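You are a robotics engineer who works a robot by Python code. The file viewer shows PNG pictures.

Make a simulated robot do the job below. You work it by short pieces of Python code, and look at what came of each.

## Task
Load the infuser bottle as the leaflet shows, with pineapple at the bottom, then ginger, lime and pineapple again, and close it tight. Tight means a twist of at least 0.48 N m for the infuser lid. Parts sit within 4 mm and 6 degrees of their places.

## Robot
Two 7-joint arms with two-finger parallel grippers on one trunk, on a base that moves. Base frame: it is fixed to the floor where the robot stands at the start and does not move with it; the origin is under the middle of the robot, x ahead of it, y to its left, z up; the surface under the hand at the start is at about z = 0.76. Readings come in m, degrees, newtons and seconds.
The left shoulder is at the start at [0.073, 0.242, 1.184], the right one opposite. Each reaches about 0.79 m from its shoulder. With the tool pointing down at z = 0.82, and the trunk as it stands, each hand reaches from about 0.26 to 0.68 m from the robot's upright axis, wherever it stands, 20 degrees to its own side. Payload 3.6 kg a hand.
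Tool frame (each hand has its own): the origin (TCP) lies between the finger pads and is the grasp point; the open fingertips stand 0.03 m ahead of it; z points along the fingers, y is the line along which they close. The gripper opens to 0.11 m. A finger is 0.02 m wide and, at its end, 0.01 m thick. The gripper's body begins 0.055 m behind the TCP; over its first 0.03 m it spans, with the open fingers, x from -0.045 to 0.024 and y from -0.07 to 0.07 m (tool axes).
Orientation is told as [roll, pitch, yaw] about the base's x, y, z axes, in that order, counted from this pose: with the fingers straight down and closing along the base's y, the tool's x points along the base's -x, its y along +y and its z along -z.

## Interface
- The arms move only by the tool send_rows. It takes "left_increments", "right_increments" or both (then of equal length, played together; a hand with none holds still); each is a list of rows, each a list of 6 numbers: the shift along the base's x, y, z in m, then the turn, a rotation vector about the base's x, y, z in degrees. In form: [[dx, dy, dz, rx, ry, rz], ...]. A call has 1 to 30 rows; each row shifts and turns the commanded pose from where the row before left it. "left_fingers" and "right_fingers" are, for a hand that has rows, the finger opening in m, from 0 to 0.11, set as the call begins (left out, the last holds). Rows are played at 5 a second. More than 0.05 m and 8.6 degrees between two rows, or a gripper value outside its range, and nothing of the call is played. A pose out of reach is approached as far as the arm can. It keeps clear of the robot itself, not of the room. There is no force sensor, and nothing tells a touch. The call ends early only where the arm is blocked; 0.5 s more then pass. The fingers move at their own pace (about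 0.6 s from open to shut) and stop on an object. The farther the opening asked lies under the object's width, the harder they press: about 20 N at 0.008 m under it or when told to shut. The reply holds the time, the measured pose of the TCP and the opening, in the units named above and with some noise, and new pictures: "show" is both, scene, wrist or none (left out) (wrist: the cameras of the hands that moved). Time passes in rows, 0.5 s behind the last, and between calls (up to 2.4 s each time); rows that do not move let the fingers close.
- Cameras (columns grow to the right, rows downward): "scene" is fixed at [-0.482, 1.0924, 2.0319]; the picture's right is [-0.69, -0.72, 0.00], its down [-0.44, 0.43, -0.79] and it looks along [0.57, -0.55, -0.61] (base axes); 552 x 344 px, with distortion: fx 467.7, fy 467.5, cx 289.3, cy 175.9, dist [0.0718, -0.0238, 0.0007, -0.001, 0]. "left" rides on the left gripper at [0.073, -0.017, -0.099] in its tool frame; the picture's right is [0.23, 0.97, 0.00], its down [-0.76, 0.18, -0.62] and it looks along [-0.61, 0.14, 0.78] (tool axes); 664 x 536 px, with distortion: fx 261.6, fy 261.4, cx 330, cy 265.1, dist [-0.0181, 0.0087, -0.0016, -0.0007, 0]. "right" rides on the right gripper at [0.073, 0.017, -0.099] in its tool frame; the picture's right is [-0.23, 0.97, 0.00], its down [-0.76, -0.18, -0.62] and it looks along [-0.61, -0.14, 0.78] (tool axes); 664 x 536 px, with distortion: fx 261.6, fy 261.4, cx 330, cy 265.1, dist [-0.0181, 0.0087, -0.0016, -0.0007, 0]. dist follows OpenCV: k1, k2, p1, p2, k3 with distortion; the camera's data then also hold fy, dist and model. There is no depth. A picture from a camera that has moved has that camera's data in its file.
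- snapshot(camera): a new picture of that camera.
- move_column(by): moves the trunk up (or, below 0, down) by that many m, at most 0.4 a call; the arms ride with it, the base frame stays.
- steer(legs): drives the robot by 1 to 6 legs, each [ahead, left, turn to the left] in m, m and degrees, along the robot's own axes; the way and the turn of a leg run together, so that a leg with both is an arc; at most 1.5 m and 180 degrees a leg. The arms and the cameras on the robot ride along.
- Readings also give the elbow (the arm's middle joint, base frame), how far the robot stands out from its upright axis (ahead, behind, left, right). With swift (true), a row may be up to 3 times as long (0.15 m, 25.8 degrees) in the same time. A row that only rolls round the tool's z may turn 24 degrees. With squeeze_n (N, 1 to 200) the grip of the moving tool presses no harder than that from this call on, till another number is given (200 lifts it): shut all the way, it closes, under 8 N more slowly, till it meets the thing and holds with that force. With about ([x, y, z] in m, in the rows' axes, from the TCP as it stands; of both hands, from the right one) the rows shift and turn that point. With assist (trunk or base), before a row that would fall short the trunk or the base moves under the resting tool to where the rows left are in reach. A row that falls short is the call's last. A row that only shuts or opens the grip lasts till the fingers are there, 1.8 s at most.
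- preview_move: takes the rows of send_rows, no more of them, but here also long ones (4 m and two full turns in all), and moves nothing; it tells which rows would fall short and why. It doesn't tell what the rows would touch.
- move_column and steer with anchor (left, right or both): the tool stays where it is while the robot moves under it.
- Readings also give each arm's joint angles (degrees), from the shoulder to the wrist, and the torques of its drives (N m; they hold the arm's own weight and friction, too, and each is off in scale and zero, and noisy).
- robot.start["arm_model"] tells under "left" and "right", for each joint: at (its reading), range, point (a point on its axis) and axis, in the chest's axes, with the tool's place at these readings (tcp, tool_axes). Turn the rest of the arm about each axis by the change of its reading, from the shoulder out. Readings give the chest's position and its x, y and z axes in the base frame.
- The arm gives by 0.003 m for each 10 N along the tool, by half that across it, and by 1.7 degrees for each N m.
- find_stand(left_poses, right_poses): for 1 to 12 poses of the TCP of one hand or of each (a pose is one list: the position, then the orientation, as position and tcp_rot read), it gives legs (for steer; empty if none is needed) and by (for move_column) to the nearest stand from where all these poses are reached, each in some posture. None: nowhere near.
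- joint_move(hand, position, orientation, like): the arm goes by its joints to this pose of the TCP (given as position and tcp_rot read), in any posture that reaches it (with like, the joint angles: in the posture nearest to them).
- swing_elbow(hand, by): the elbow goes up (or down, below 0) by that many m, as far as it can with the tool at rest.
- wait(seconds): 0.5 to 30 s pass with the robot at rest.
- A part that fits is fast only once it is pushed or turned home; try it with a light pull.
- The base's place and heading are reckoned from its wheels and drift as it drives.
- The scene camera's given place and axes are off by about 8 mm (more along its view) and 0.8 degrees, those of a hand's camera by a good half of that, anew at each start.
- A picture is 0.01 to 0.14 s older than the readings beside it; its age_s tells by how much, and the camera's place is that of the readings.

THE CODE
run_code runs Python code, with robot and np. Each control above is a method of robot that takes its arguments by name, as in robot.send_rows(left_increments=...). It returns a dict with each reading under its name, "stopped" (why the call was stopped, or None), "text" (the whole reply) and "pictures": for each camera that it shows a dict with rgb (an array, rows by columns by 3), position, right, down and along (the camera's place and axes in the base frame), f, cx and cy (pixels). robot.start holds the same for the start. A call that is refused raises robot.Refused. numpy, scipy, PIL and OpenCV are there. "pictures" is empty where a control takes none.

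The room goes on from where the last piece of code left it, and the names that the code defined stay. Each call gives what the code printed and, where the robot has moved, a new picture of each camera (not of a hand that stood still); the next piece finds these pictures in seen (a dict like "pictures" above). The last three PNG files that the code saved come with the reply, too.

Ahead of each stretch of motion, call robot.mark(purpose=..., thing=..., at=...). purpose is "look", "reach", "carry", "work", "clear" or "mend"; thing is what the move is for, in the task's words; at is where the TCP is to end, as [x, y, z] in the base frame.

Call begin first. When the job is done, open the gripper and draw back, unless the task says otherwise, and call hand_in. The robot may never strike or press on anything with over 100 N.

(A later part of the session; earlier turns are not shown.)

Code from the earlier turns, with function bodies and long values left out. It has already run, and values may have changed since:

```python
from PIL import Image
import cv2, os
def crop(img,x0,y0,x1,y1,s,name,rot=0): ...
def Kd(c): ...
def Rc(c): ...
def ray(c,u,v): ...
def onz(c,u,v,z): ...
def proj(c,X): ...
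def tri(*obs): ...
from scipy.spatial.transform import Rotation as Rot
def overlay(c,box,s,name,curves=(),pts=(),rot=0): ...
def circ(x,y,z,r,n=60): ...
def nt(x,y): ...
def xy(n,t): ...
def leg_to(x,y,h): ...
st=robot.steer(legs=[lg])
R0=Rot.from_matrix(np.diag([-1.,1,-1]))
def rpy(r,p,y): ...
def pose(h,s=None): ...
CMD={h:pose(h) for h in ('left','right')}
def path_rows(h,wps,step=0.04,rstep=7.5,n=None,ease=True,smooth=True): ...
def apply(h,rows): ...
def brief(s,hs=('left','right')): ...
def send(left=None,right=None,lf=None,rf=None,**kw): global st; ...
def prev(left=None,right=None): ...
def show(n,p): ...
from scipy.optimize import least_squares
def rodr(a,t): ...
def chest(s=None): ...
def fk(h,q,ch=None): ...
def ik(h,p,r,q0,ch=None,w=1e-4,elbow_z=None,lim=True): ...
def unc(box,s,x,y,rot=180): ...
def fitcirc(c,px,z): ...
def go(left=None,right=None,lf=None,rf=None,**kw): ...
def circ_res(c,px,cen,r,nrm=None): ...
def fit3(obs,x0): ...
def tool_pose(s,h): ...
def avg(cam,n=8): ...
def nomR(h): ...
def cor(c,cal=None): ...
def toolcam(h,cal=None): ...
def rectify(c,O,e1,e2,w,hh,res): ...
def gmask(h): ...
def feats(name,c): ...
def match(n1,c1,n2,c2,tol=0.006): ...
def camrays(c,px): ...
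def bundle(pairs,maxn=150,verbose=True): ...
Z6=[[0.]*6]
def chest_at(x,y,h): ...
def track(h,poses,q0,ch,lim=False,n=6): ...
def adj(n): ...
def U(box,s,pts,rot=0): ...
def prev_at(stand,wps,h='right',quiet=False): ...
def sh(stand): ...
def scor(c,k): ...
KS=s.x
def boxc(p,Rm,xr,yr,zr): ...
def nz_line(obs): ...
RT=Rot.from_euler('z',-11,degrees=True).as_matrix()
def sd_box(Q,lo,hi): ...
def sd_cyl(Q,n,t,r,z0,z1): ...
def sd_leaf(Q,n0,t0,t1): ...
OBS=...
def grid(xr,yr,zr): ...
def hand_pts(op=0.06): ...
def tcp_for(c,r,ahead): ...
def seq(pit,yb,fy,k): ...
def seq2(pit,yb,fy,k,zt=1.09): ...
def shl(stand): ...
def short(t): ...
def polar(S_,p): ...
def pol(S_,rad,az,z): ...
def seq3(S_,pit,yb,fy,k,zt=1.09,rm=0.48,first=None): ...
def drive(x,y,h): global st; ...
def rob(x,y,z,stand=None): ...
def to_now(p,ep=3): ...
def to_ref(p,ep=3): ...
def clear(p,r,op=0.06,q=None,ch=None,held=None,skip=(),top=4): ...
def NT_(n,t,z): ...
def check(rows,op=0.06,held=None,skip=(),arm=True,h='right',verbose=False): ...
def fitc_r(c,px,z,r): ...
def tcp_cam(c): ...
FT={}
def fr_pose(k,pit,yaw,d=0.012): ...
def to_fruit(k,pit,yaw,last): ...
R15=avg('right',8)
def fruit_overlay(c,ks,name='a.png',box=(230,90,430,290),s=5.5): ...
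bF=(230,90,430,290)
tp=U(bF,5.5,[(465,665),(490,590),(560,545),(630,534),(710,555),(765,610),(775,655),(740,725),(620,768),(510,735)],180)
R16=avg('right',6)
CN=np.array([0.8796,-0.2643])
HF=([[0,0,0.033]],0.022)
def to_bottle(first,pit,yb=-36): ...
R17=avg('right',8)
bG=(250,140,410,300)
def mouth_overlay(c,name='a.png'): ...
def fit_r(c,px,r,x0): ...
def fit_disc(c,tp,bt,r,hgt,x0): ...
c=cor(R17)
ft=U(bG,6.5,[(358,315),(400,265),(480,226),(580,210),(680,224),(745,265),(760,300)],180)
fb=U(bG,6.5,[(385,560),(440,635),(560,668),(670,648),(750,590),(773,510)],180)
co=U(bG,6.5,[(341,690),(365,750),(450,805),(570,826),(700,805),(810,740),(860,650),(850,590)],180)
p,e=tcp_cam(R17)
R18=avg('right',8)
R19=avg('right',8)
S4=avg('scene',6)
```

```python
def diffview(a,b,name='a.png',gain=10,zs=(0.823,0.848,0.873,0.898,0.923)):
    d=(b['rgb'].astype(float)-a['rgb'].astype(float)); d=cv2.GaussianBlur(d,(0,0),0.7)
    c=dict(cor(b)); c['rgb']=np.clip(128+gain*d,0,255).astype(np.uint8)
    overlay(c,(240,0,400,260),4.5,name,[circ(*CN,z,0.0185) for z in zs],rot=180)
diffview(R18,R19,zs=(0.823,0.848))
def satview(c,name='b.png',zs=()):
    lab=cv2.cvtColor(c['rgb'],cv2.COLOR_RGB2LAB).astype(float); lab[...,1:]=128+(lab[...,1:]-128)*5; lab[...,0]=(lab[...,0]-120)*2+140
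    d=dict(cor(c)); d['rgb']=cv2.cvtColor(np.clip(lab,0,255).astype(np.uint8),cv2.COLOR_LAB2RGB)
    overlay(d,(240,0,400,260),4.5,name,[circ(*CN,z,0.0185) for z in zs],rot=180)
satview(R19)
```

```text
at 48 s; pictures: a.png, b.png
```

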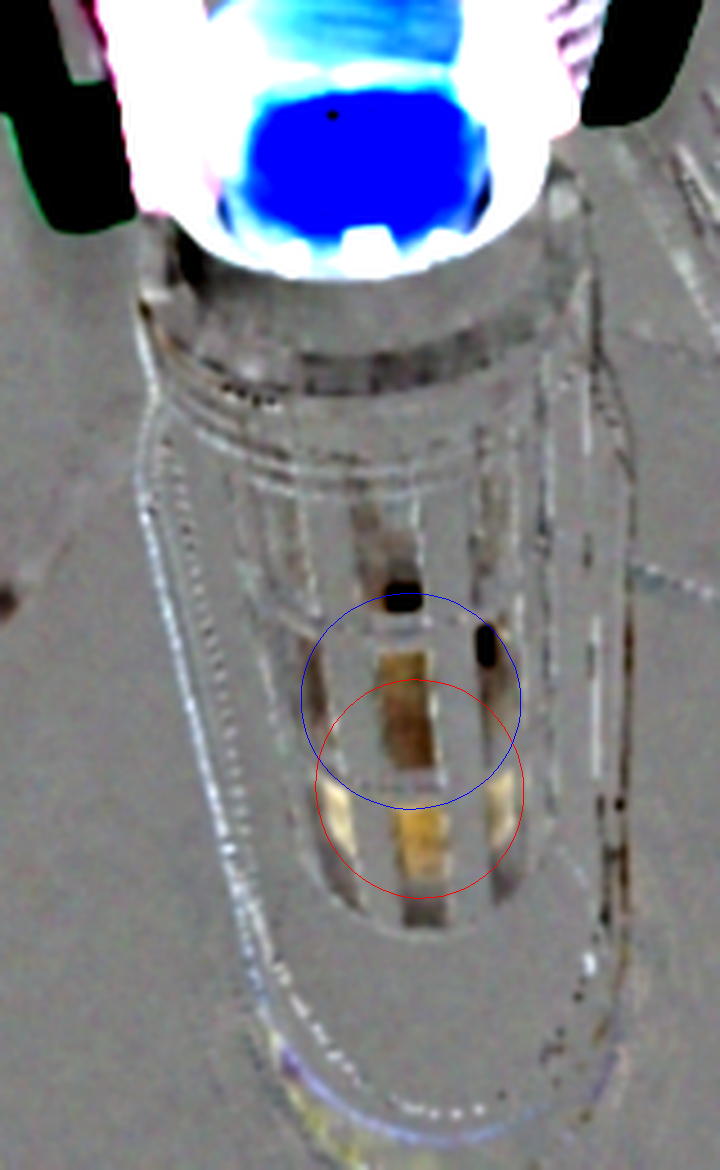

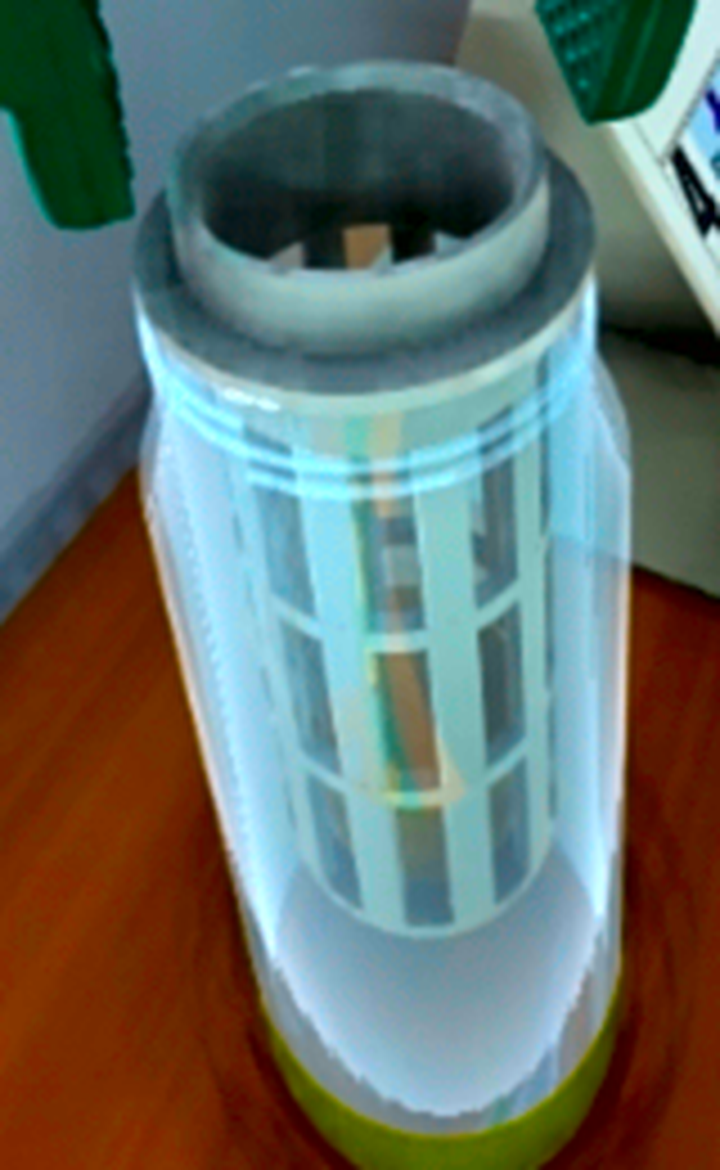

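```python
PB_OK=CMD['right']
def to_fruit(k,pit,yaw,last):
    pf,rf=fr_pose(k,pit,yaw,d=0.0105); p0,r0=CMD['right']
    W_=[(p0+[-0.004,0.004,0.035],r0),(NT_(0.775,-0.32,1.07),rpy(0,pit,-26)),(NT_(0.725,-0.10,1.085),rpy(0,pit,0)),(NT_(0.64,0.12,1.088),rpy(0,pit,35))]+last+[(pf+[0,-0.005,0.065],rf)]
    return pf,rf,path_rows('right',W_,step=0.047,rstep=8.2)
pf,rf,rows=to_fruit('gin',-26,88,[(NT_(0.51,0.31,1.03),rpy(0,-26,68))]);print(len(rows))
check(rows,0.056)
print(clear(pf,rf,0.056,skip=('gin',)))
t=prev(right=rows+[[0,0.005,-0.065,0,0,0]])
assert 'every row' in t
robot.mark(purpose='reach',thing='ginger piece',at=[float(v) for v in pf])
go(right=rows)
R20=avg('right',8);print(tcp_cam(R20))
fruit_overlay(R20,['gin','lime'])
```

```text
25
clearances [(0.018, ('fing', 'bottle'), 0), (0.022, ('fore', 'grater'), 24), (0.037, ('fing', 'grater'), 17), (0.049, ('fing', 'gmould'), 23), (0.052, ('fing', 'gin'), 24), (0.057, ('cam', 'grleaf'), 0)] q end [  72.   -0.  -87.   85. -159.   86. -158.]
[(0.026, 'fing', 'lime'), (0.035, 'body', 'gmould'), (0.047, 'fing', 'gmould'), (0.056, 'fing', 'p2')]
every row is in reach
every row is in reach
t 53.7 stopped: None
right [0.3683, 0.4791, 0.8701] [0.2, -25.9, 87.7] open 0.056 | cmd [0.3669 0.4787 0.8715] [ -0. -26.  88.]
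   q [87.1, -1.5, -103.4, 85.3, -142.4, 70.9, -142.1] tau [15.45, -1.14, 6.53, 1.96, -0.15, -0.44, -0.07] elbow [0.548, 0.1836, 1.1149]
(array([0.3666, 0.4767, 0.8692]), array([  0.357 , -25.8603,  87.6496]))
at 54 s; pictures: scene, right, a.png
```

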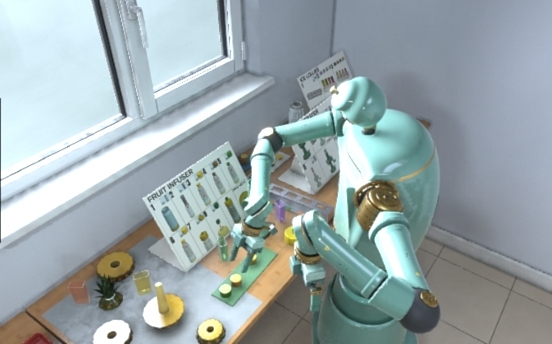

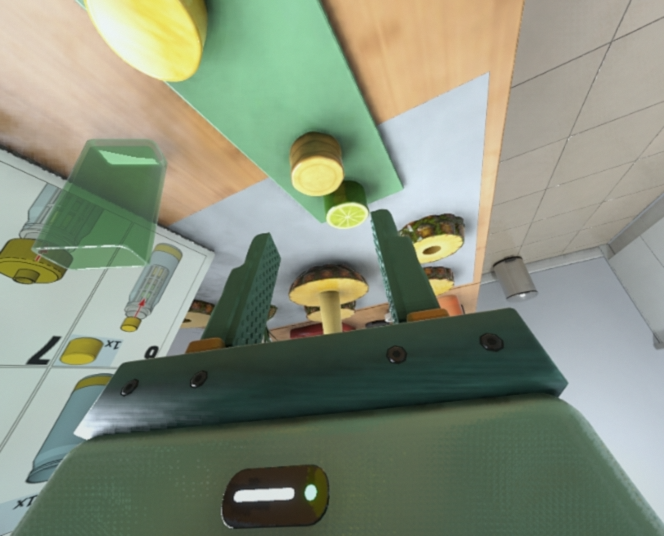

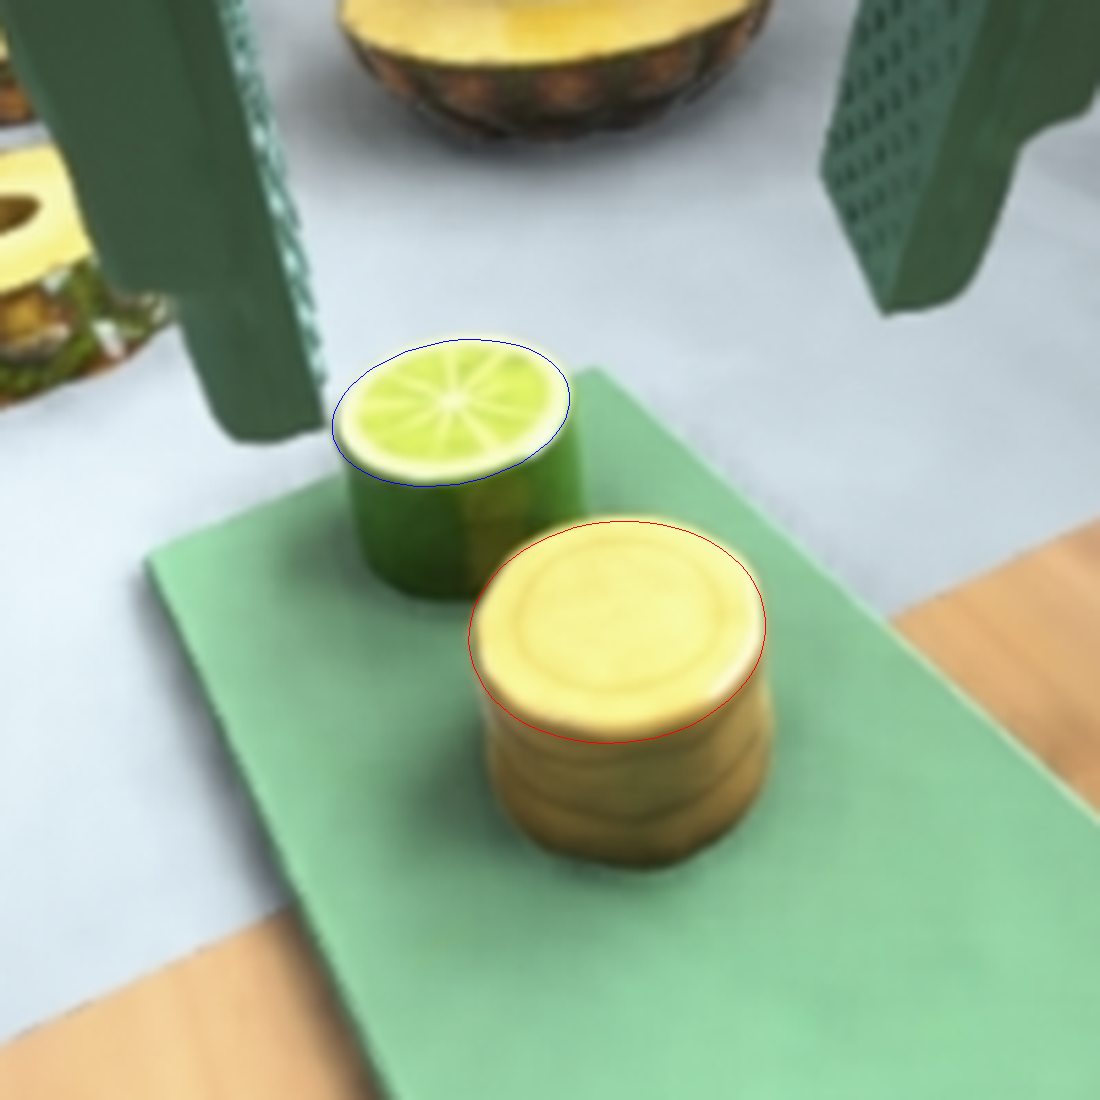

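```python
b_=(400,140,664,340)
h9=U(b_,5,[(815,895),(860,812),(935,765),(1000,755),(1055,790),(1070,840),(1030,925),(940,990),(860,985),(825,945)],180)
h6=U((480,215,640,405),7,[(935,975),(965,900),(1030,855),(1110,835),(960,1030),(1030,1055),(1110,1040)],180)
x,e=fit3([(adj('R9'),h9),(adj('L6'),h6)],[*xy(0.572,0.181),1.0,0.022]);print(x,e,nt(*x[:2]))
q=np.array(st['right_joint angles']);print(clear(*CMD['right'],0.056,q))
for ez in (1.05,1.075,1.1,1.13):
    qq,e1,e2=ik('right',pf,rf,q,elbow_z=ez);pts=fk('right',qq)[2];print(ez,qq.round(0),pts[3],nt(*to_ref(pts[3])[:2]),clear(pf,rf,0.056,qq,skip=('gin',),top=2))
qq,e1,e2=ik('right',pf,rf,q);print(qq.round(0),fk('right',qq)[2][3])
S5=avg('scene',6);crop(S5['rgb'],210,110,320,290,6,'b.png')
```

```text
[0.5229 0.2816 0.9958 0.0216] 0.4474697174818886 [0.567  0.1766]
[(0.047, 'fore', 'grater'), (0.05, 'fing', 'gmould'), (0.052, 'fing', 'gin'), (0.066, 'fing', 'lime')]
1.05 [  74.   -3.  -99.   76. -152.   70. -149.] [0.526  0.1721 1.051 ] [0.5487 0.0628] [(0.008, 'fore', 'grater'), (0.026, 'fing', 'lime')]
1.075 [  79.   -4. -106.   76. -146.   64. -142.] [0.528  0.1828 1.075 ] [0.5529 0.0729] [(0.012, 'fore', 'grater'), (0.026, 'fing', 'lime')]
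1.1 [  84.   -6. -113.   76. -139.   58. -136.] [0.5257 0.1935 1.0991] [0.5528 0.0838] [(0.021, 'fore', 'grater'), (0.026, 'fing', 'lime')]
1.13 [  91.   -9. -122.   76. -132.   51. -129.] [0.517  0.2062 1.1278] [0.5468 0.098 ] [(0.026, 'fing', 'lime'), (0.035, 'body', 'gmould')]
[  79.   -4. -106.   76. -146.   64. -142.] [0.528  0.1829 1.0752]
at 54 s; pictures: b.png
```

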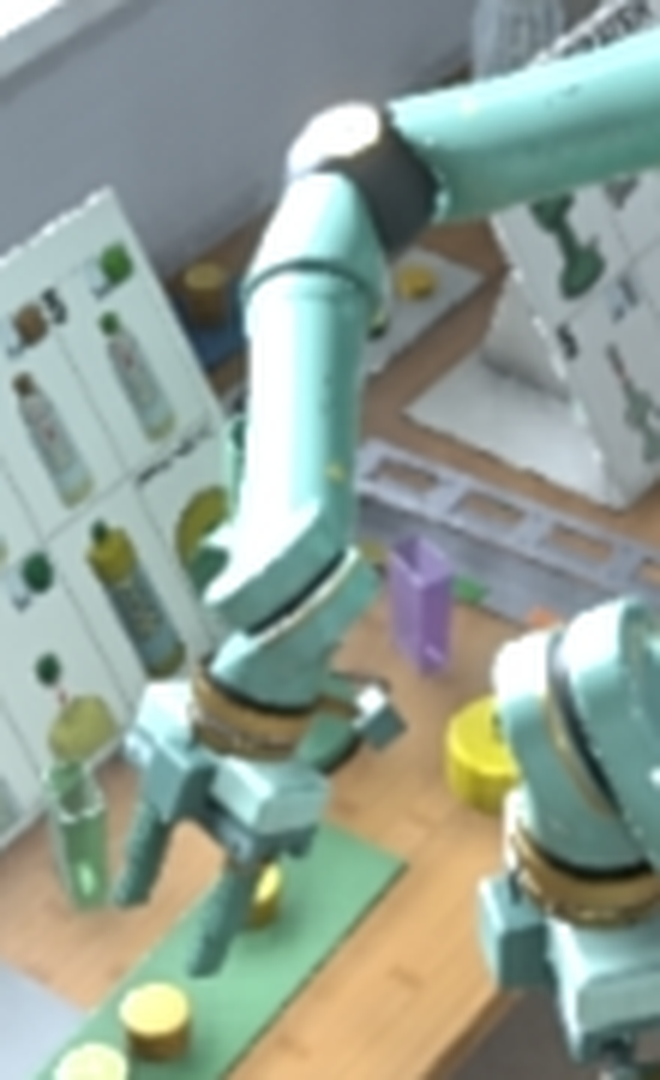

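```python
OBS['grater']=lambda Q:np.min([sd_cyl(Q,0.568,0.178,0.058,0.76,0.785),sd_cyl(Q,0.567,0.177,0.023,0.76,0.997),sd_cyl(Q[:,[0,2,1]],0.570,0.898,0.032,0.138,0.222)],0)
def _clear(p,r,op=0.06,q=None,ch=None,held=None,skip=(),top=4):
    Rm=(r*R0).as_matrix(); parts={k:(np.array(p)+X@Rm.T,rad) for k,(X,rad) in hand_pts(op).items()}
    if held is not None: parts['held']=(np.array(p)+np.array(held[0])@Rm.T,held[1])
    if q is not None:
        pts=fk('right',q,ch)[2]; a=np.linspace(0,1,10)[:,None]
        parts['fore']=(pts[4]+(pts[5]-pts[4])*a,0.037);parts['elb']=(pts[3]+(pts[4]-pts[3])*a,0.048);parts['upper']=(pts[1]+(pts[3]-pts[1])*a,0.052)
    out=[]
    for k,(X,rad) in parts.items():
        Q=X@RT.T
        for o,f in OBS.items():
            if o in skip or (k,o) in skip or (k,o)==('fing','table'): continue
            out.append((round(float(f(Q).min()-rad),3),k,o))
    return sorted(out)[:top]
pts=fk('right',q)[2]
overlay(scor(S5,KS),(210,110,320,290),6,'b.png',[np.array([to_ref(x) for x in pts[[1,2,3,4,5]]])],[to_ref(x) for x in pts[[3,4,5]]])
for yaw in (72,78,88):
    p_,r_=fr_pose('gin',-26,yaw,0.0105)
    for ez in (1.06,1.075,1.11):
        qq,e1,e2=ik('right',p_,r_,q,elbow_z=ez);print(yaw,ez,qq.round(0),clear(p_,r_,0.052,qq,skip=('gin',),top=3))
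```

```text
72 1.06 [  76.   -7. -103.   74. -156.   76. -131.] [(-0.004, 'elb', 'grater'), (0.007, 'fore', 'grater'), (0.018, 'fing', 'lime')]
72 1.075 [  79.   -8. -107.   74. -152.   73. -127.] [(0.004, 'elb', 'grater'), (0.015, 'fore', 'grater'), (0.018, 'fing', 'lime')]
72 1.11 [  86.  -11. -117.   74. -142.   65. -118.] [(0.018, 'fing', 'lime'), (0.027, 'elb', 'grater'), (0.038, 'fore', 'grater')]
78 1.06 [  76.   -6. -103.   75. -154.   73. -136.] [(-0.008, 'elb', 'grater'), (0.003, 'fore', 'grater'), (0.02, 'fing', 'lime')]
78 1.075 [  79.   -7. -107.   75. -150.   70. -132.] [(-0.0, 'elb', 'grater'), (0.011, 'fore', 'grater'), (0.02, 'fing', 'lime')]
78 1.11 [  86.  -10. -117.   75. -141.   61. -123.] [(0.02, 'fing', 'lime'), (0.024, 'elb', 'grater'), (0.033, 'fore', 'grater')]
88 1.06 [  76.   -4. -102.   76. -149.   68. -146.] [(-0.012, 'elb', 'grater'), (-0.003, 'fore', 'grater'), (0.025, 'fing', 'lime')]
88 1.075 [  79.   -4. -106.   76. -146.   64. -142.] [(-0.004, 'elb', 'grater'), (0.004, 'fore', 'grater'), (0.025, 'fing', 'lime')]
88 1.11 [  87.   -7. -116.   76. -137.   56. -134.] [(0.021, 'elb', 'grater'), (0.025, 'fing', 'lime'), (0.026, 'fore', 'grater')]
at 54 s; pictures: b.png
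```

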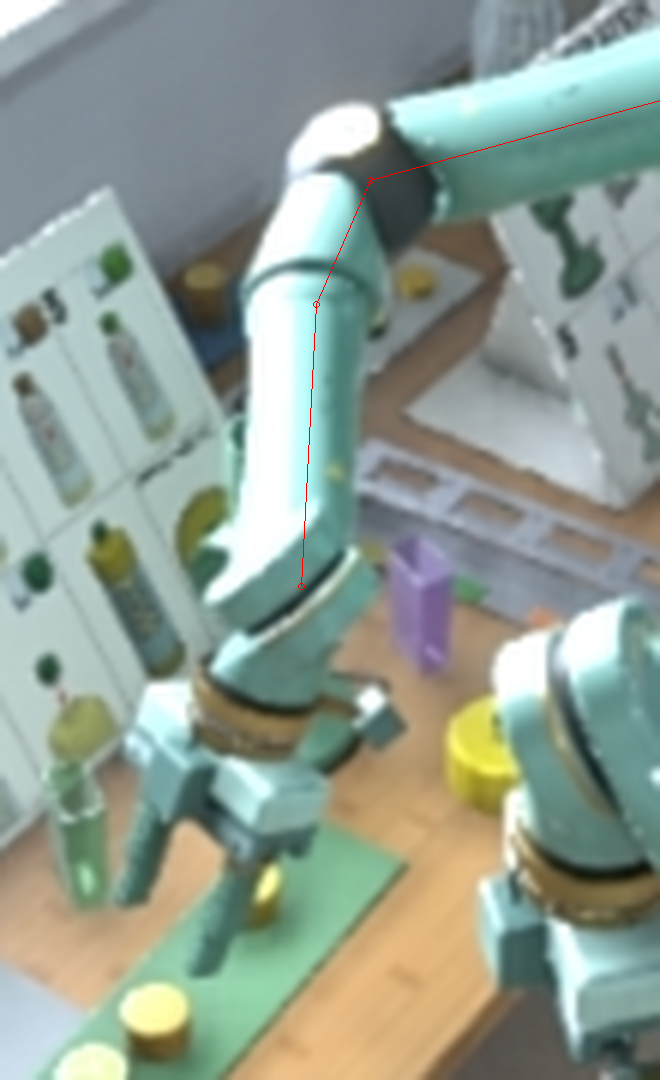

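```python
st=robot.swing_elbow(hand='right',by=0.065); brief(st,['right'])
q=np.array(st['right_joint angles'])
pf,rf=fr_pose('gin',-26,80,0.0105)
c=cor(R20)
g=fitcirc(c,U(bF,5.5,[(473,640),(500,570),(560,527),(630,515),(710,538),(757,585),(767,630),(735,695),(620,738),(515,710)],180),0.791);print(g,to_now(FT['gin'][:3]))
pf=tcp_for([g[0][0],g[0][1]+0.0005,0.7795],rf,0.03)
rows=path_rows('right',[(pf,rf)],step=0.03)
check(rows,0.056,skip=('gin',))
```

```text
t 54.6 stopped: None
right [0.3688, 0.4792, 0.87] [0.4, -26.2, 87.7] open 0.056 | cmd [0.3669 0.4787 0.8715] [ -0. -26.  88.]
   q [100.9, -7.1, -120.3, 85.2, -126.2, 53.2, -126.9] tau [15.89, 0.95, 6.44, -0.18, -0.02, -0.25, -0.12] elbow [0.5304, 0.204, 1.1838]
(array([0.3676, 0.4965, 0.0182]), np.float64(0.0003671501072684165)) [0.3673 0.4968 0.7894]
clearances [(0.021, ('fing', 'lime'), 3), (0.039, ('body', 'gmould'), 3), (0.044, ('elb', 'grater'), 3), (0.048, ('fing', 'gmould'), 0), (0.05, ('fore', 'grater'), 3), (0.052, ('fing', 'p2'), 3)] q end [  92.  -12. -124.   75. -133.   53. -119.]
at 55 s; pictures: scene
```

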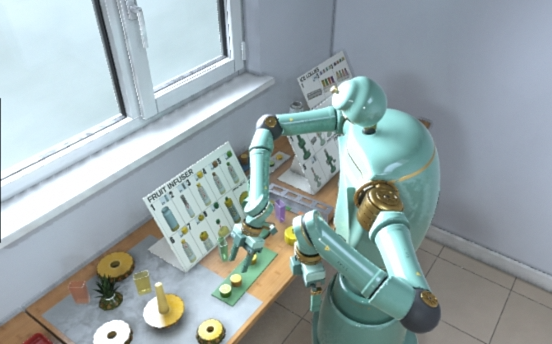

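```python
go(right=rows)
send(right=Z6,rf=0.0,squeeze_n=10)
R21=avg('right',6);print(tcp_cam(R21))
im=Image.new('RGB',(1600,800))
for i,cc in enumerate((R16,R21)): im.paste(Image.fromarray(cc['rgb'][170:290,265:385]).resize((800,800),Image.LANCZOS).rotate(180),(800*i,0))
im.save('a.png')
```

```text
every row is in reach
t 55.8 stopped: None
right [0.3642, 0.4844, 0.8062] [0.0, -26.3, 80.1] open 0.056 | cmd [0.3653 0.484  0.8065] [  0. -26.  80.]
   q [91.9, -12.0, -124.2, 75.3, -133.0, 53.2, -118.2] tau [15.86, -1.04, 5.3, 0.72, -0.12, -0.29, -0.04] elbow [0.5067, 0.2163, 1.1358]
t 57.2 stopped: None
right [0.367, 0.4843, 0.8074] [0.0, -26.2, 80.1] open 0.0372 | cmd [0.3653 0.484  0.8065] [  0. -26.  80.]
   q [91.9, -12.0, -124.2, 75.2, -132.6, 53.2, -118.5] tau [15.83, -1.6, 5.31, 0.11, -0.09, -0.32, -0.15] elbow [0.5067, 0.2163, 1.1358]
(array([0.3654, 0.4837, 0.8067]), array([  0.0161, -26.126 ,  79.9342]))
at 57 s; pictures: scene, right, a.png
```

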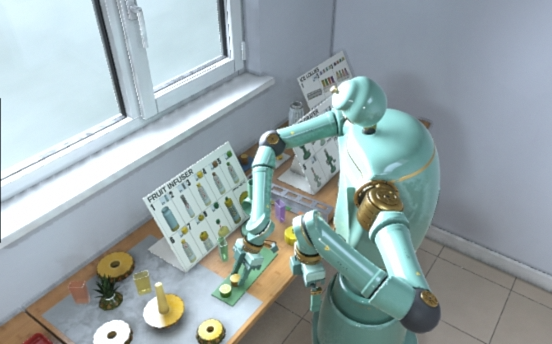

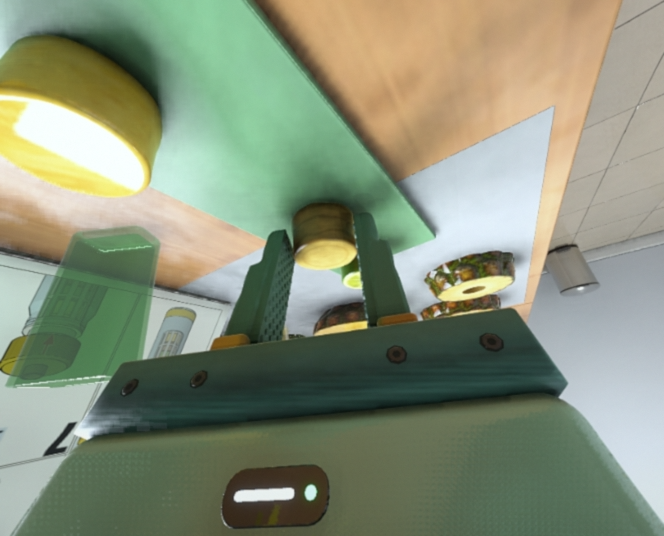

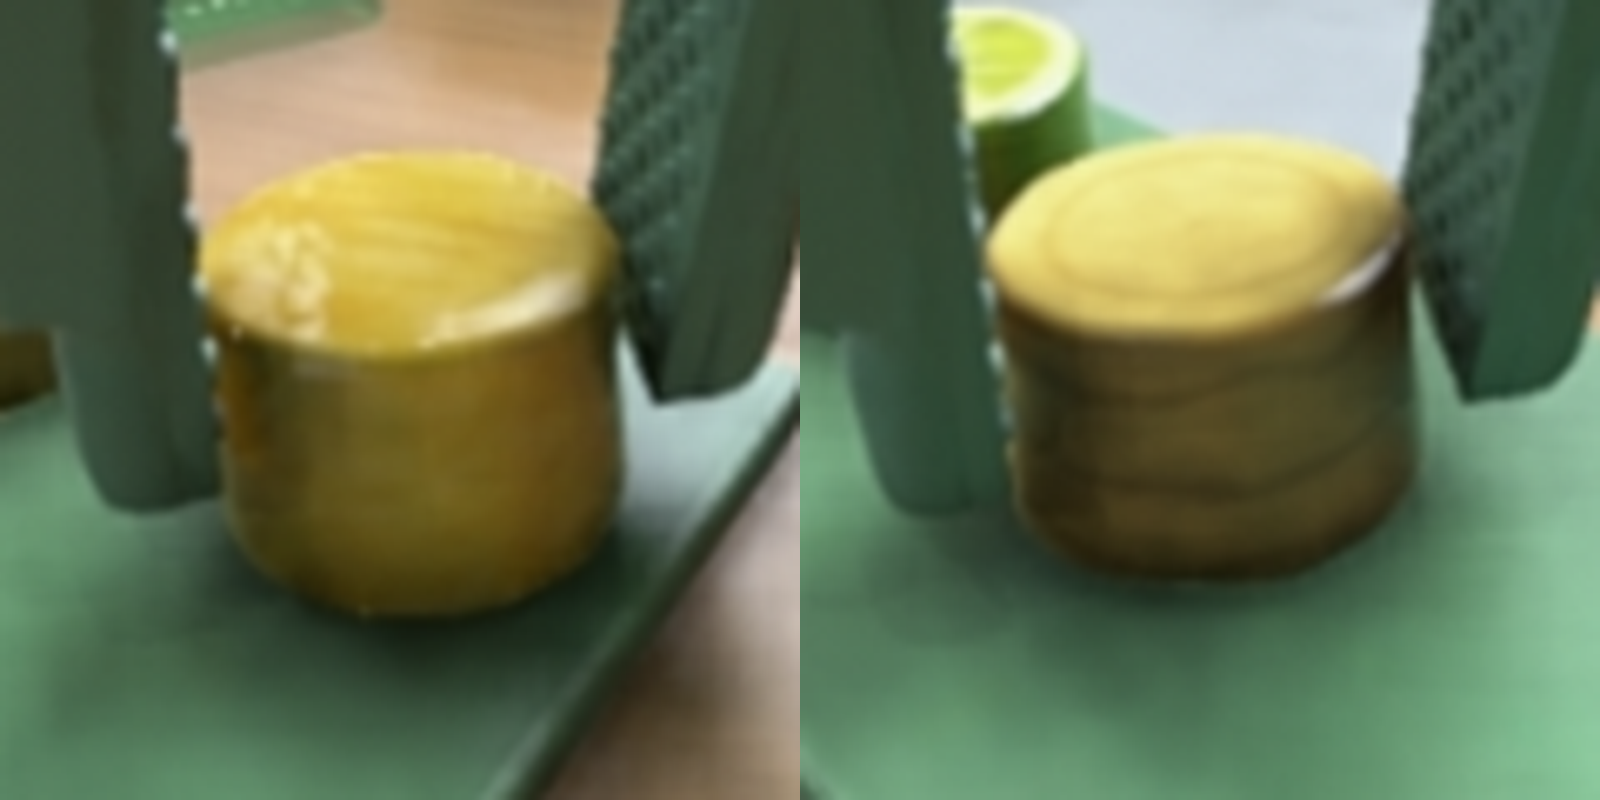

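```python
bH=(265,170,385,290);sH=800/120
def inhand(c,x):
    p,e=tcp_cam(c); r=rpy(*e); tip=p+(r*R0).apply([0,0,0.03]); d=np.array(x[:3])-tip
    return Rot.from_euler('z',-e[2],degrees=True).apply(d)   # forward, left, up from the tip centre
t16=U(bH,sH,[(203,265),(240,208),(320,165),(430,149),(530,165),(590,205),(616,250),(560,325),(400,357),(270,335)],180)
t21=U(bH,sH,[(188,255),(225,195),(320,147),(430,131),(530,145),(585,180),(606,215),(555,295),(380,338),(250,320)],180)
t20=U(bF,5.5,[(473,640),(500,570),(560,527),(630,515),(710,538),(757,585),(767,630),(735,695),(620,738),(515,710)],180)
x,e=fit3([(cor(R15),tp),(cor(R16),t16)],[0.42,0.343,0.791,0.018]);print('p1',x,e,inhand(R16,x))
x,e=fit3([(cor(R20),t20),(cor(R21),t21)],[0.367,0.497,0.791,0.018]);print('gin',x,e,inhand(R21,x))
for nm,c_,t_ in (('p1',R16,t16),('gin',R21,t21)):
    for r_ in (0.0178,0.0183): x,e=fit_r(cor(c_),t_,r_,[*(tcp_cam(c_)[0][:2]),0.79]);print(nm,r_,x,e,inhand(c_,x))
# collar relative to the tip at the first release
co19=U((240,0,400,260),4.5,[(168,178),(200,115),(280,73),(375,59),(470,76),(530,120),(550,170),(510,235),(360,276),(230,255)],180)
x,e=fit_r(cor(R19),co19,0.0247,[*CN,0.957]);print('collar',x,e,inhand(R19,x))
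```

```text
p1 [0.423  0.3457 0.7864 0.0186] 1.3410959375399685 [ 0.0032 -0.0003  0.0088]
gin [0.3668 0.4941 0.7936 0.0174] 0.8297759330564333 [-0.0027  0.0005  0.0138]
p1 0.0178 [0.4243 0.3463 0.7858] 0.82 [ 0.0044 -0.0011  0.0082]
p1 0.0183 [0.4267 0.3491 0.7838] 0.82 [ 0.008  -0.0018  0.0062]
gin 0.0178 [0.3684 0.4999 0.7906] 0.45 [ 0.0032 -0.0001  0.0108]
gin 0.0183 [0.3697 0.5033 0.7887] 0.45 [ 0.0069 -0.0007  0.0089]
collar [ 0.8812 -0.2661  0.9561] 0.77 [ 0.0018 -0.0009 -0.0089]
at 57 s; pictures: none, as the robot has not moved
```

```python
def to_bottle(first,pit=-26):
    p0,r0=CMD['right']; rb=PB_OK[1]; pb=PB_OK[0]+[0,0,0.018]
    W_=[(p0+[0,-0.003,0.06],r0)]+first+[(NT_(0.64,0.12,1.092),rpy(0,pit,35)),(NT_(0.725,-0.10,1.09),rpy(0,pit,-2)),(NT_(0.785,-0.33,1.07),rpy(0,pit,-28)),(pb+[0,0,0.02],rb),(pb,rb)]
    return pb,rb,path_rows('right',W_,step=0.046,rstep=8.2)
pb,rb,rows=to_bottle([(NT_(0.50,0.32,1.04),rpy(0,-26,66))]);print(len(rows))
check(rows,0.038,HF,skip=('gin',('held','bottle'),('held','table')))
robot.mark(purpose='carry',thing='ginger piece',at=[float(v) for v in PB_OK[0]])
go(right=rows)
OBS.pop('gin')
R22=avg('right',8);print(tcp_cam(R22))
def side(cs,name='a.png',box=(260,150,390,290),s=6):
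    w,h=int((box[2]-box[0])*s),int((box[3]-box[1])*s); im=Image.new('RGB',(w*len(cs),h))
    for i,cc in enumerate(cs): im.paste(Image.fromarray(cc['rgb'][box[1]:box[3],box[0]:box[2]]).resize((w,h),Image.LANCZOS).rotate(180),(w*i,0))
    im.save(name)
side([R17,R22])
```

```text
29
clearances [(0.011, ('held', 'lime'), 0), (0.022, ('fing', 'lime'), 0), (0.023, ('fing', 'bottle'), 28), (0.039, ('held', 'grater'), 10), (0.044, ('body', 'gmould'), 0), (0.051, ('fing', 'grater'), 9)] q end [ 134.  113. -110.   93. -162.  111. -154.]
every row is in reach
t 63.4 stopped: None
right [0.8708, -0.2563, 1.0126] [0.0, -26.1, -35.9] open 0.0372 | cmd [ 0.87   -0.2579  1.011 ] [  0. -26. -36.]
   q [102.4, 109.4, -95.2, 92.4, -144.3, 94.7, -139.4] tau [3.83, -0.82, 7.32, 1.04, -0.1, -0.42, -0.18] elbow [0.541, -0.3294, 1.1889]
(array([ 0.8712, -0.2575,  1.0119]), array([  0.0758, -26.0121, -36.1412]))
at 63 s; pictures: scene, right, a.png
```

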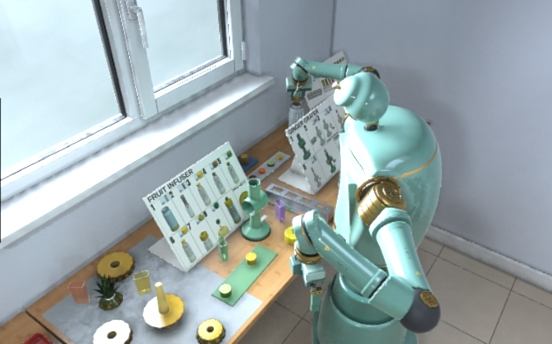

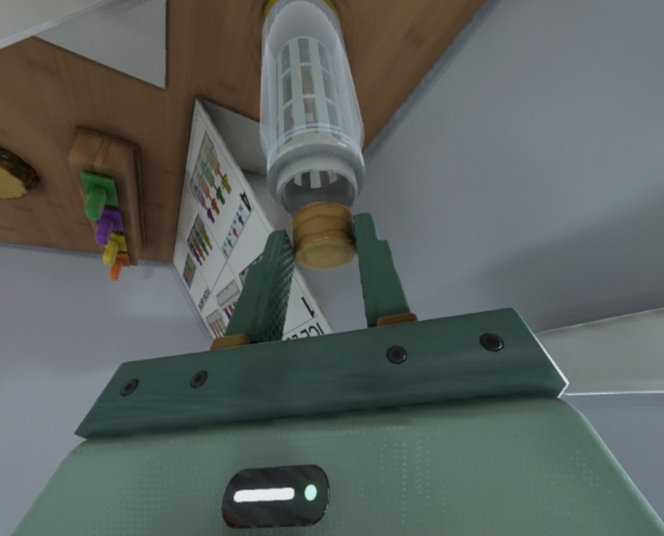

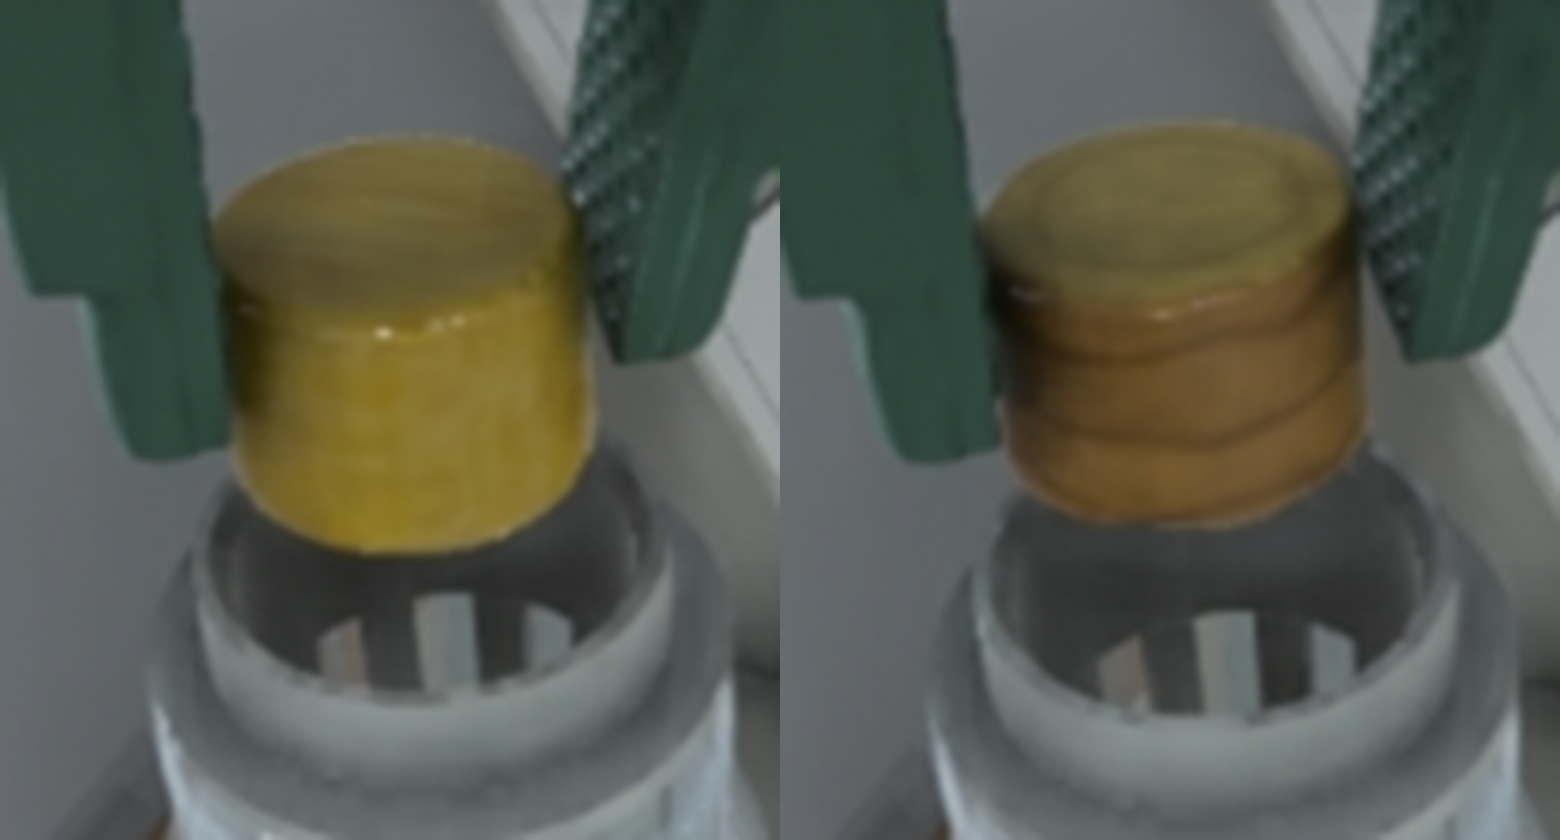

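```python
go(right=[[-0.0016,0.0012,-0.009,0,0,0],[0,0,-0.0095,0,0,0]])
R23=avg('right',8);print(tcp_cam(R23))
side([R18,R23])
```

```text
every row is in reach
t 64.3 stopped: None
right [0.8673, -0.2552, 0.9923] [0.0, -26.1, -36.0] open 0.0372 | cmd [ 0.8684 -0.2567  0.9925] [  0. -26. -36.]
   q [102.5, 110.2, -97.1, 93.6, -143.7, 92.5, -137.1] tau [3.41, -1.39, 6.8, 1.11, -0.13, -0.49, -0.09] elbow [0.5385, -0.3307, 1.1784]
(array([ 0.8669, -0.2555,  0.9928]), array([  0.0182, -26.0042, -36.1082]))
at 64 s; pictures: scene, right, a.png
```

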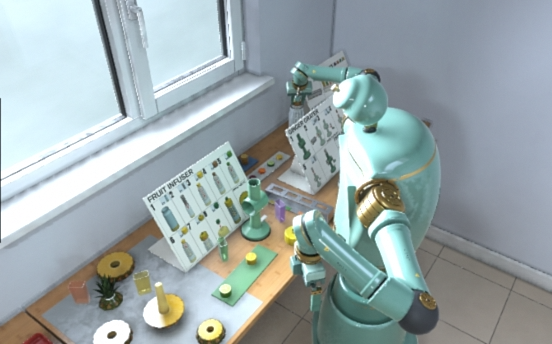

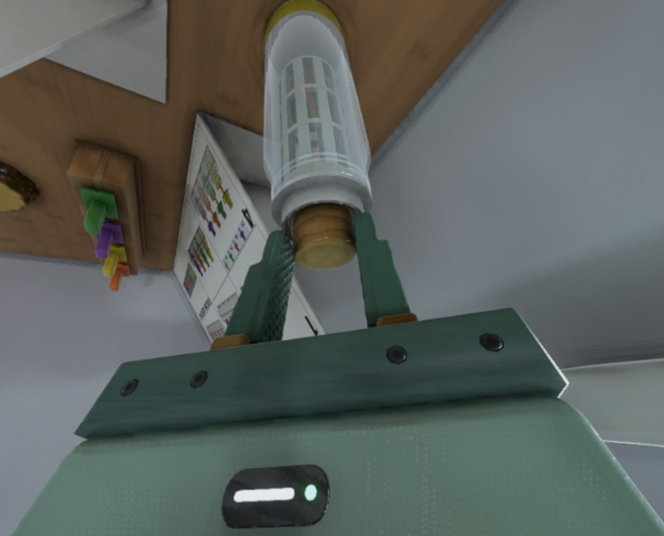

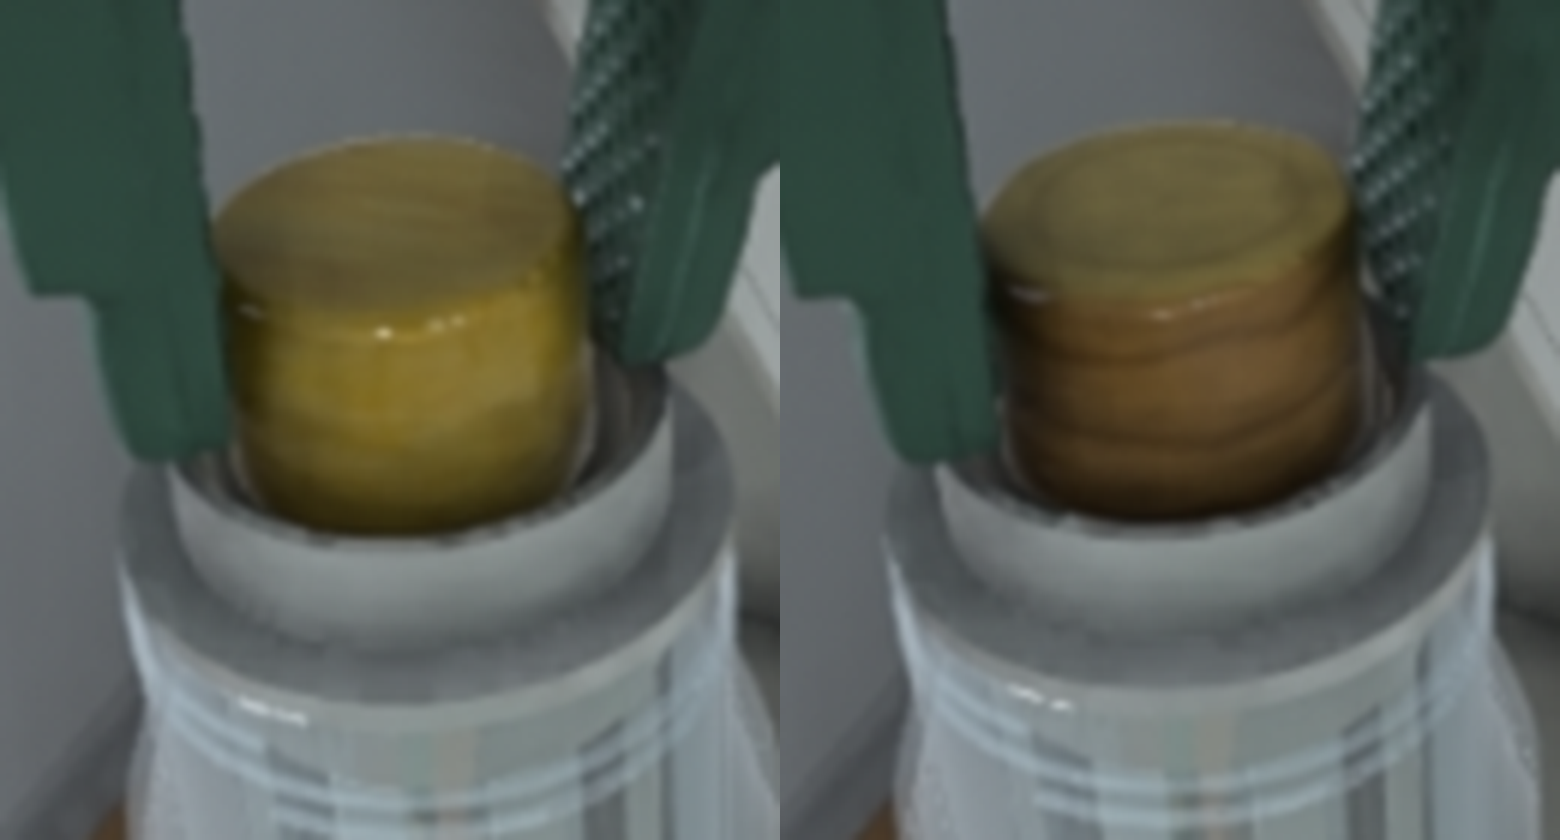

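```python
robot.mark(purpose='clear',thing='ginger piece',at=[float(v) for v in CMD['right'][0]+[0,0,0.03]])
send(right=Z6,rf=0.056)
R24=avg('right',8)
diffview(R23,R24,zs=(0.85,0.875))
crop(R24['rgb'],240,0,400,260,4.5,'b.png',180)
```

```text
t 65.0 stopped: None
right [0.8671, -0.2554, 0.9925] [0.0, -26.1, -36.0] open 0.056 | cmd [ 0.8684 -0.2567  0.9925] [  0. -26. -36.]
   q [102.4, 110.2, -97.0, 93.6, -143.7, 92.5, -137.1] tau [2.86, -0.71, 7.03, 0.87, -0.16, -0.31, -0.15] elbow [0.5385, -0.3307, 1.1784]
at 65 s; pictures: scene, right, a.png, b.png
```

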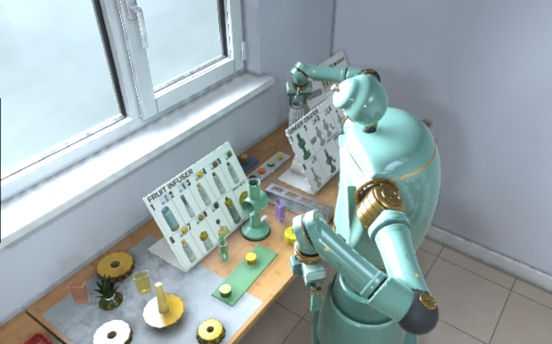

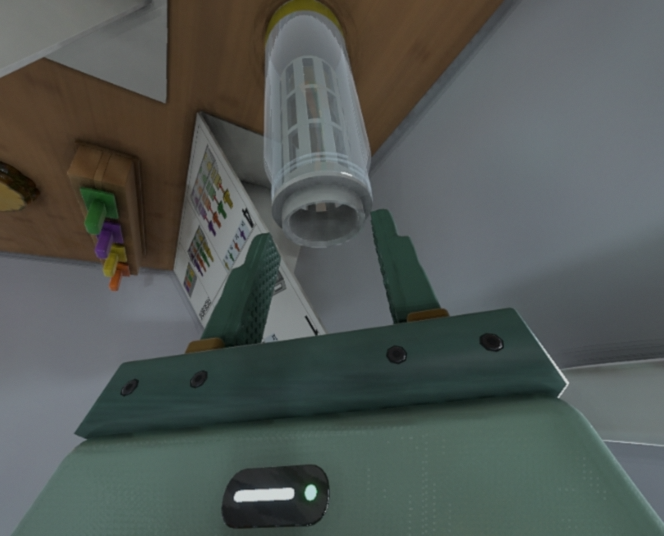

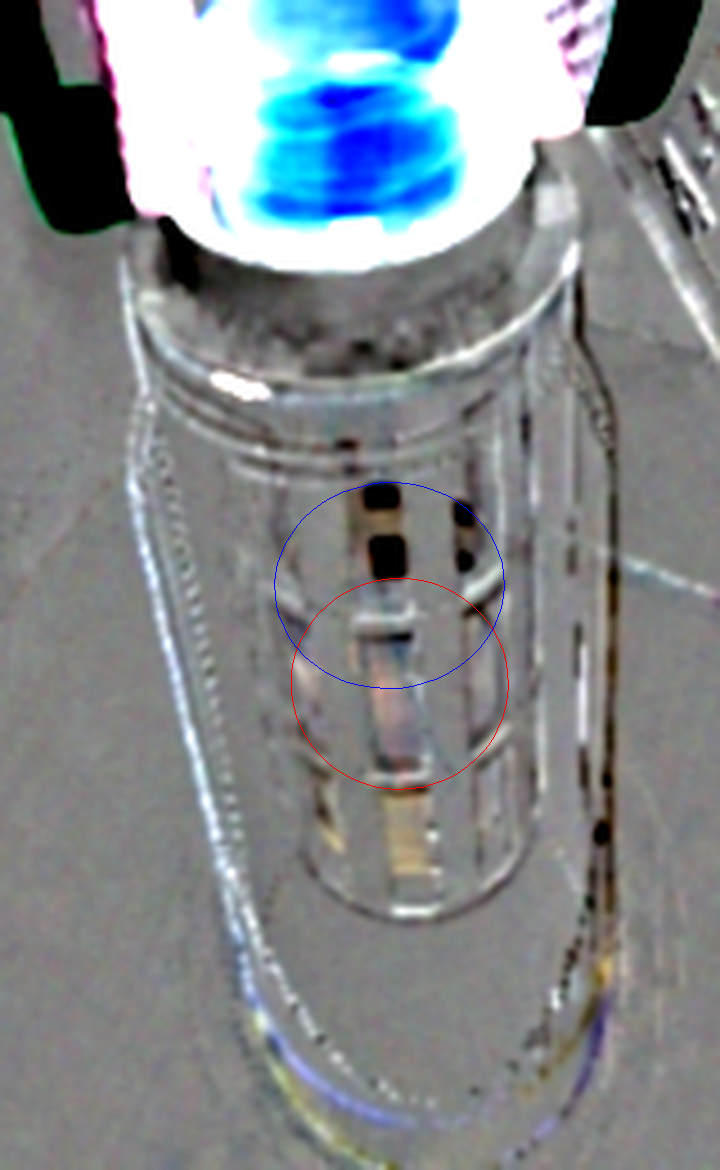

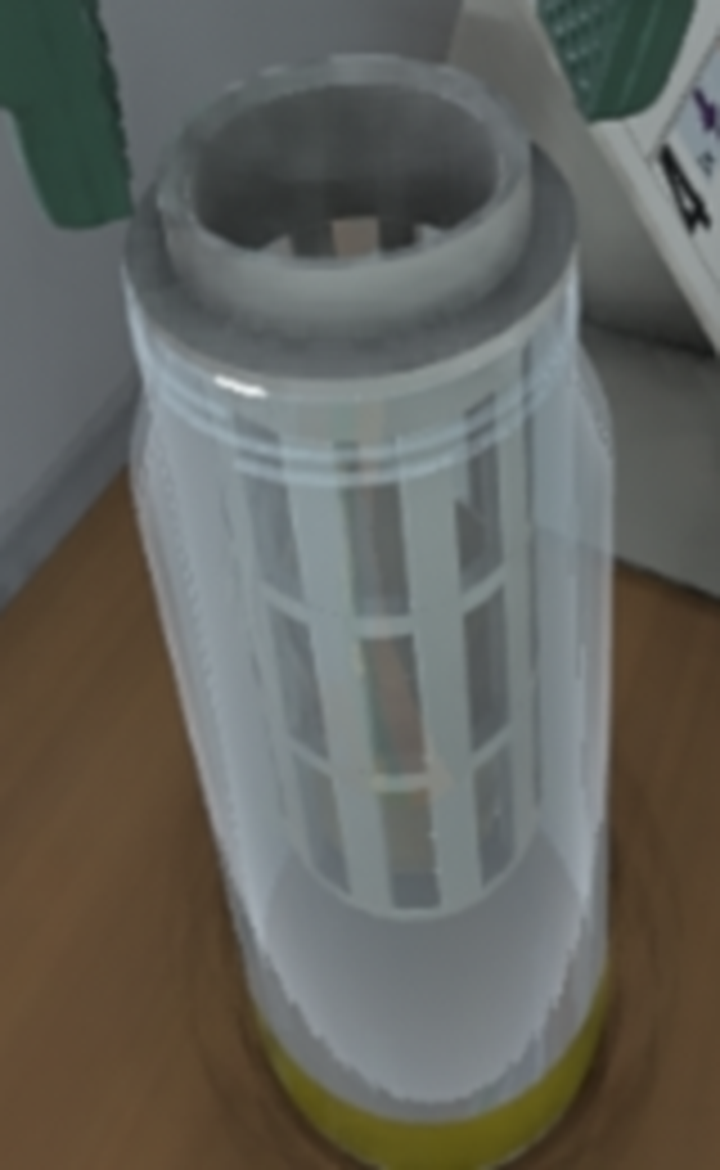

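```python
pf,rf,rows=to_fruit('lime',-26,70,[(NT_(0.51,0.33,1.03),rpy(0,-26,60))]);print(len(rows))
check(rows,0.056)
print(clear(pf,rf,0.056,skip=('lime',)))
t=prev(right=rows+[[0,0.005,-0.065,0,0,0]])
assert 'every row' in t
robot.mark(purpose='reach',thing='lime piece',at=[float(v) for v in pf])
go(right=rows)
R25=avg('right',8);print(tcp_cam(R25))
fruit_overlay(R25,['lime'])
q=np.array(st['right_joint angles']);print('now',clear(*CMD['right'],0.056,q))
qq,e1,e2=ik('right',pf,rf,q);print(qq.round(0),fk('right',qq)[2][3],clear(pf,rf,0.056,qq,skip=('lime',)))
```

```text
26
clearances [(0.018, ('fing', 'bottle'), 0), (0.033, ('elb', 'grater'), 25), (0.044, ('fing', 'grater'), 17), (0.046, ('fore', 'grater'), 25), (0.051, ('fing', 'lime'), 25), (0.053, ('upper', 'grater'), 25)] q end [  75.  -15.  -89.   63. -161.   86. -145.]
[(0.063, 'body', 'gmould'), (0.077, 'fing', 'gmould'), (0.077, 'fing', 'rings'), (0.081, 'body', 'p2')]
every row is in reach
every row is in reach
t 70.7 stopped: None
right [0.35, 0.5326, 0.8708] [-0.1, -25.8, 70.0] open 0.056 | cmd [0.3513 0.5306 0.8715] [ -0. -26.  70.]
   q [84.0, -16.0, -101.5, 63.2, -145.3, 77.3, -134.8] tau [16.42, -2.95, 5.84, 1.66, -0.07, -0.44, -0.11] elbow [0.4776, 0.2204, 1.1135]
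(array([0.3496, 0.5315, 0.8704]), array([ -0.0891, -25.7802,  70.0946]))
now [(0.051, 'fing', 'lime'), (0.057, 'elb', 'grater'), (0.069, 'fore', 'grater'), (0.075, 'upper', 'grater')]
[  75.  -19. -104.   52. -147.   69. -135.] [0.4508 0.2151 1.0708] [(0.033, 'elb', 'grater'), (0.045, 'fore', 'grater'), (0.055, 'upper', 'grater'), (0.063, 'body', 'gmould')]
at 71 s; pictures: scene, right, a.png
```

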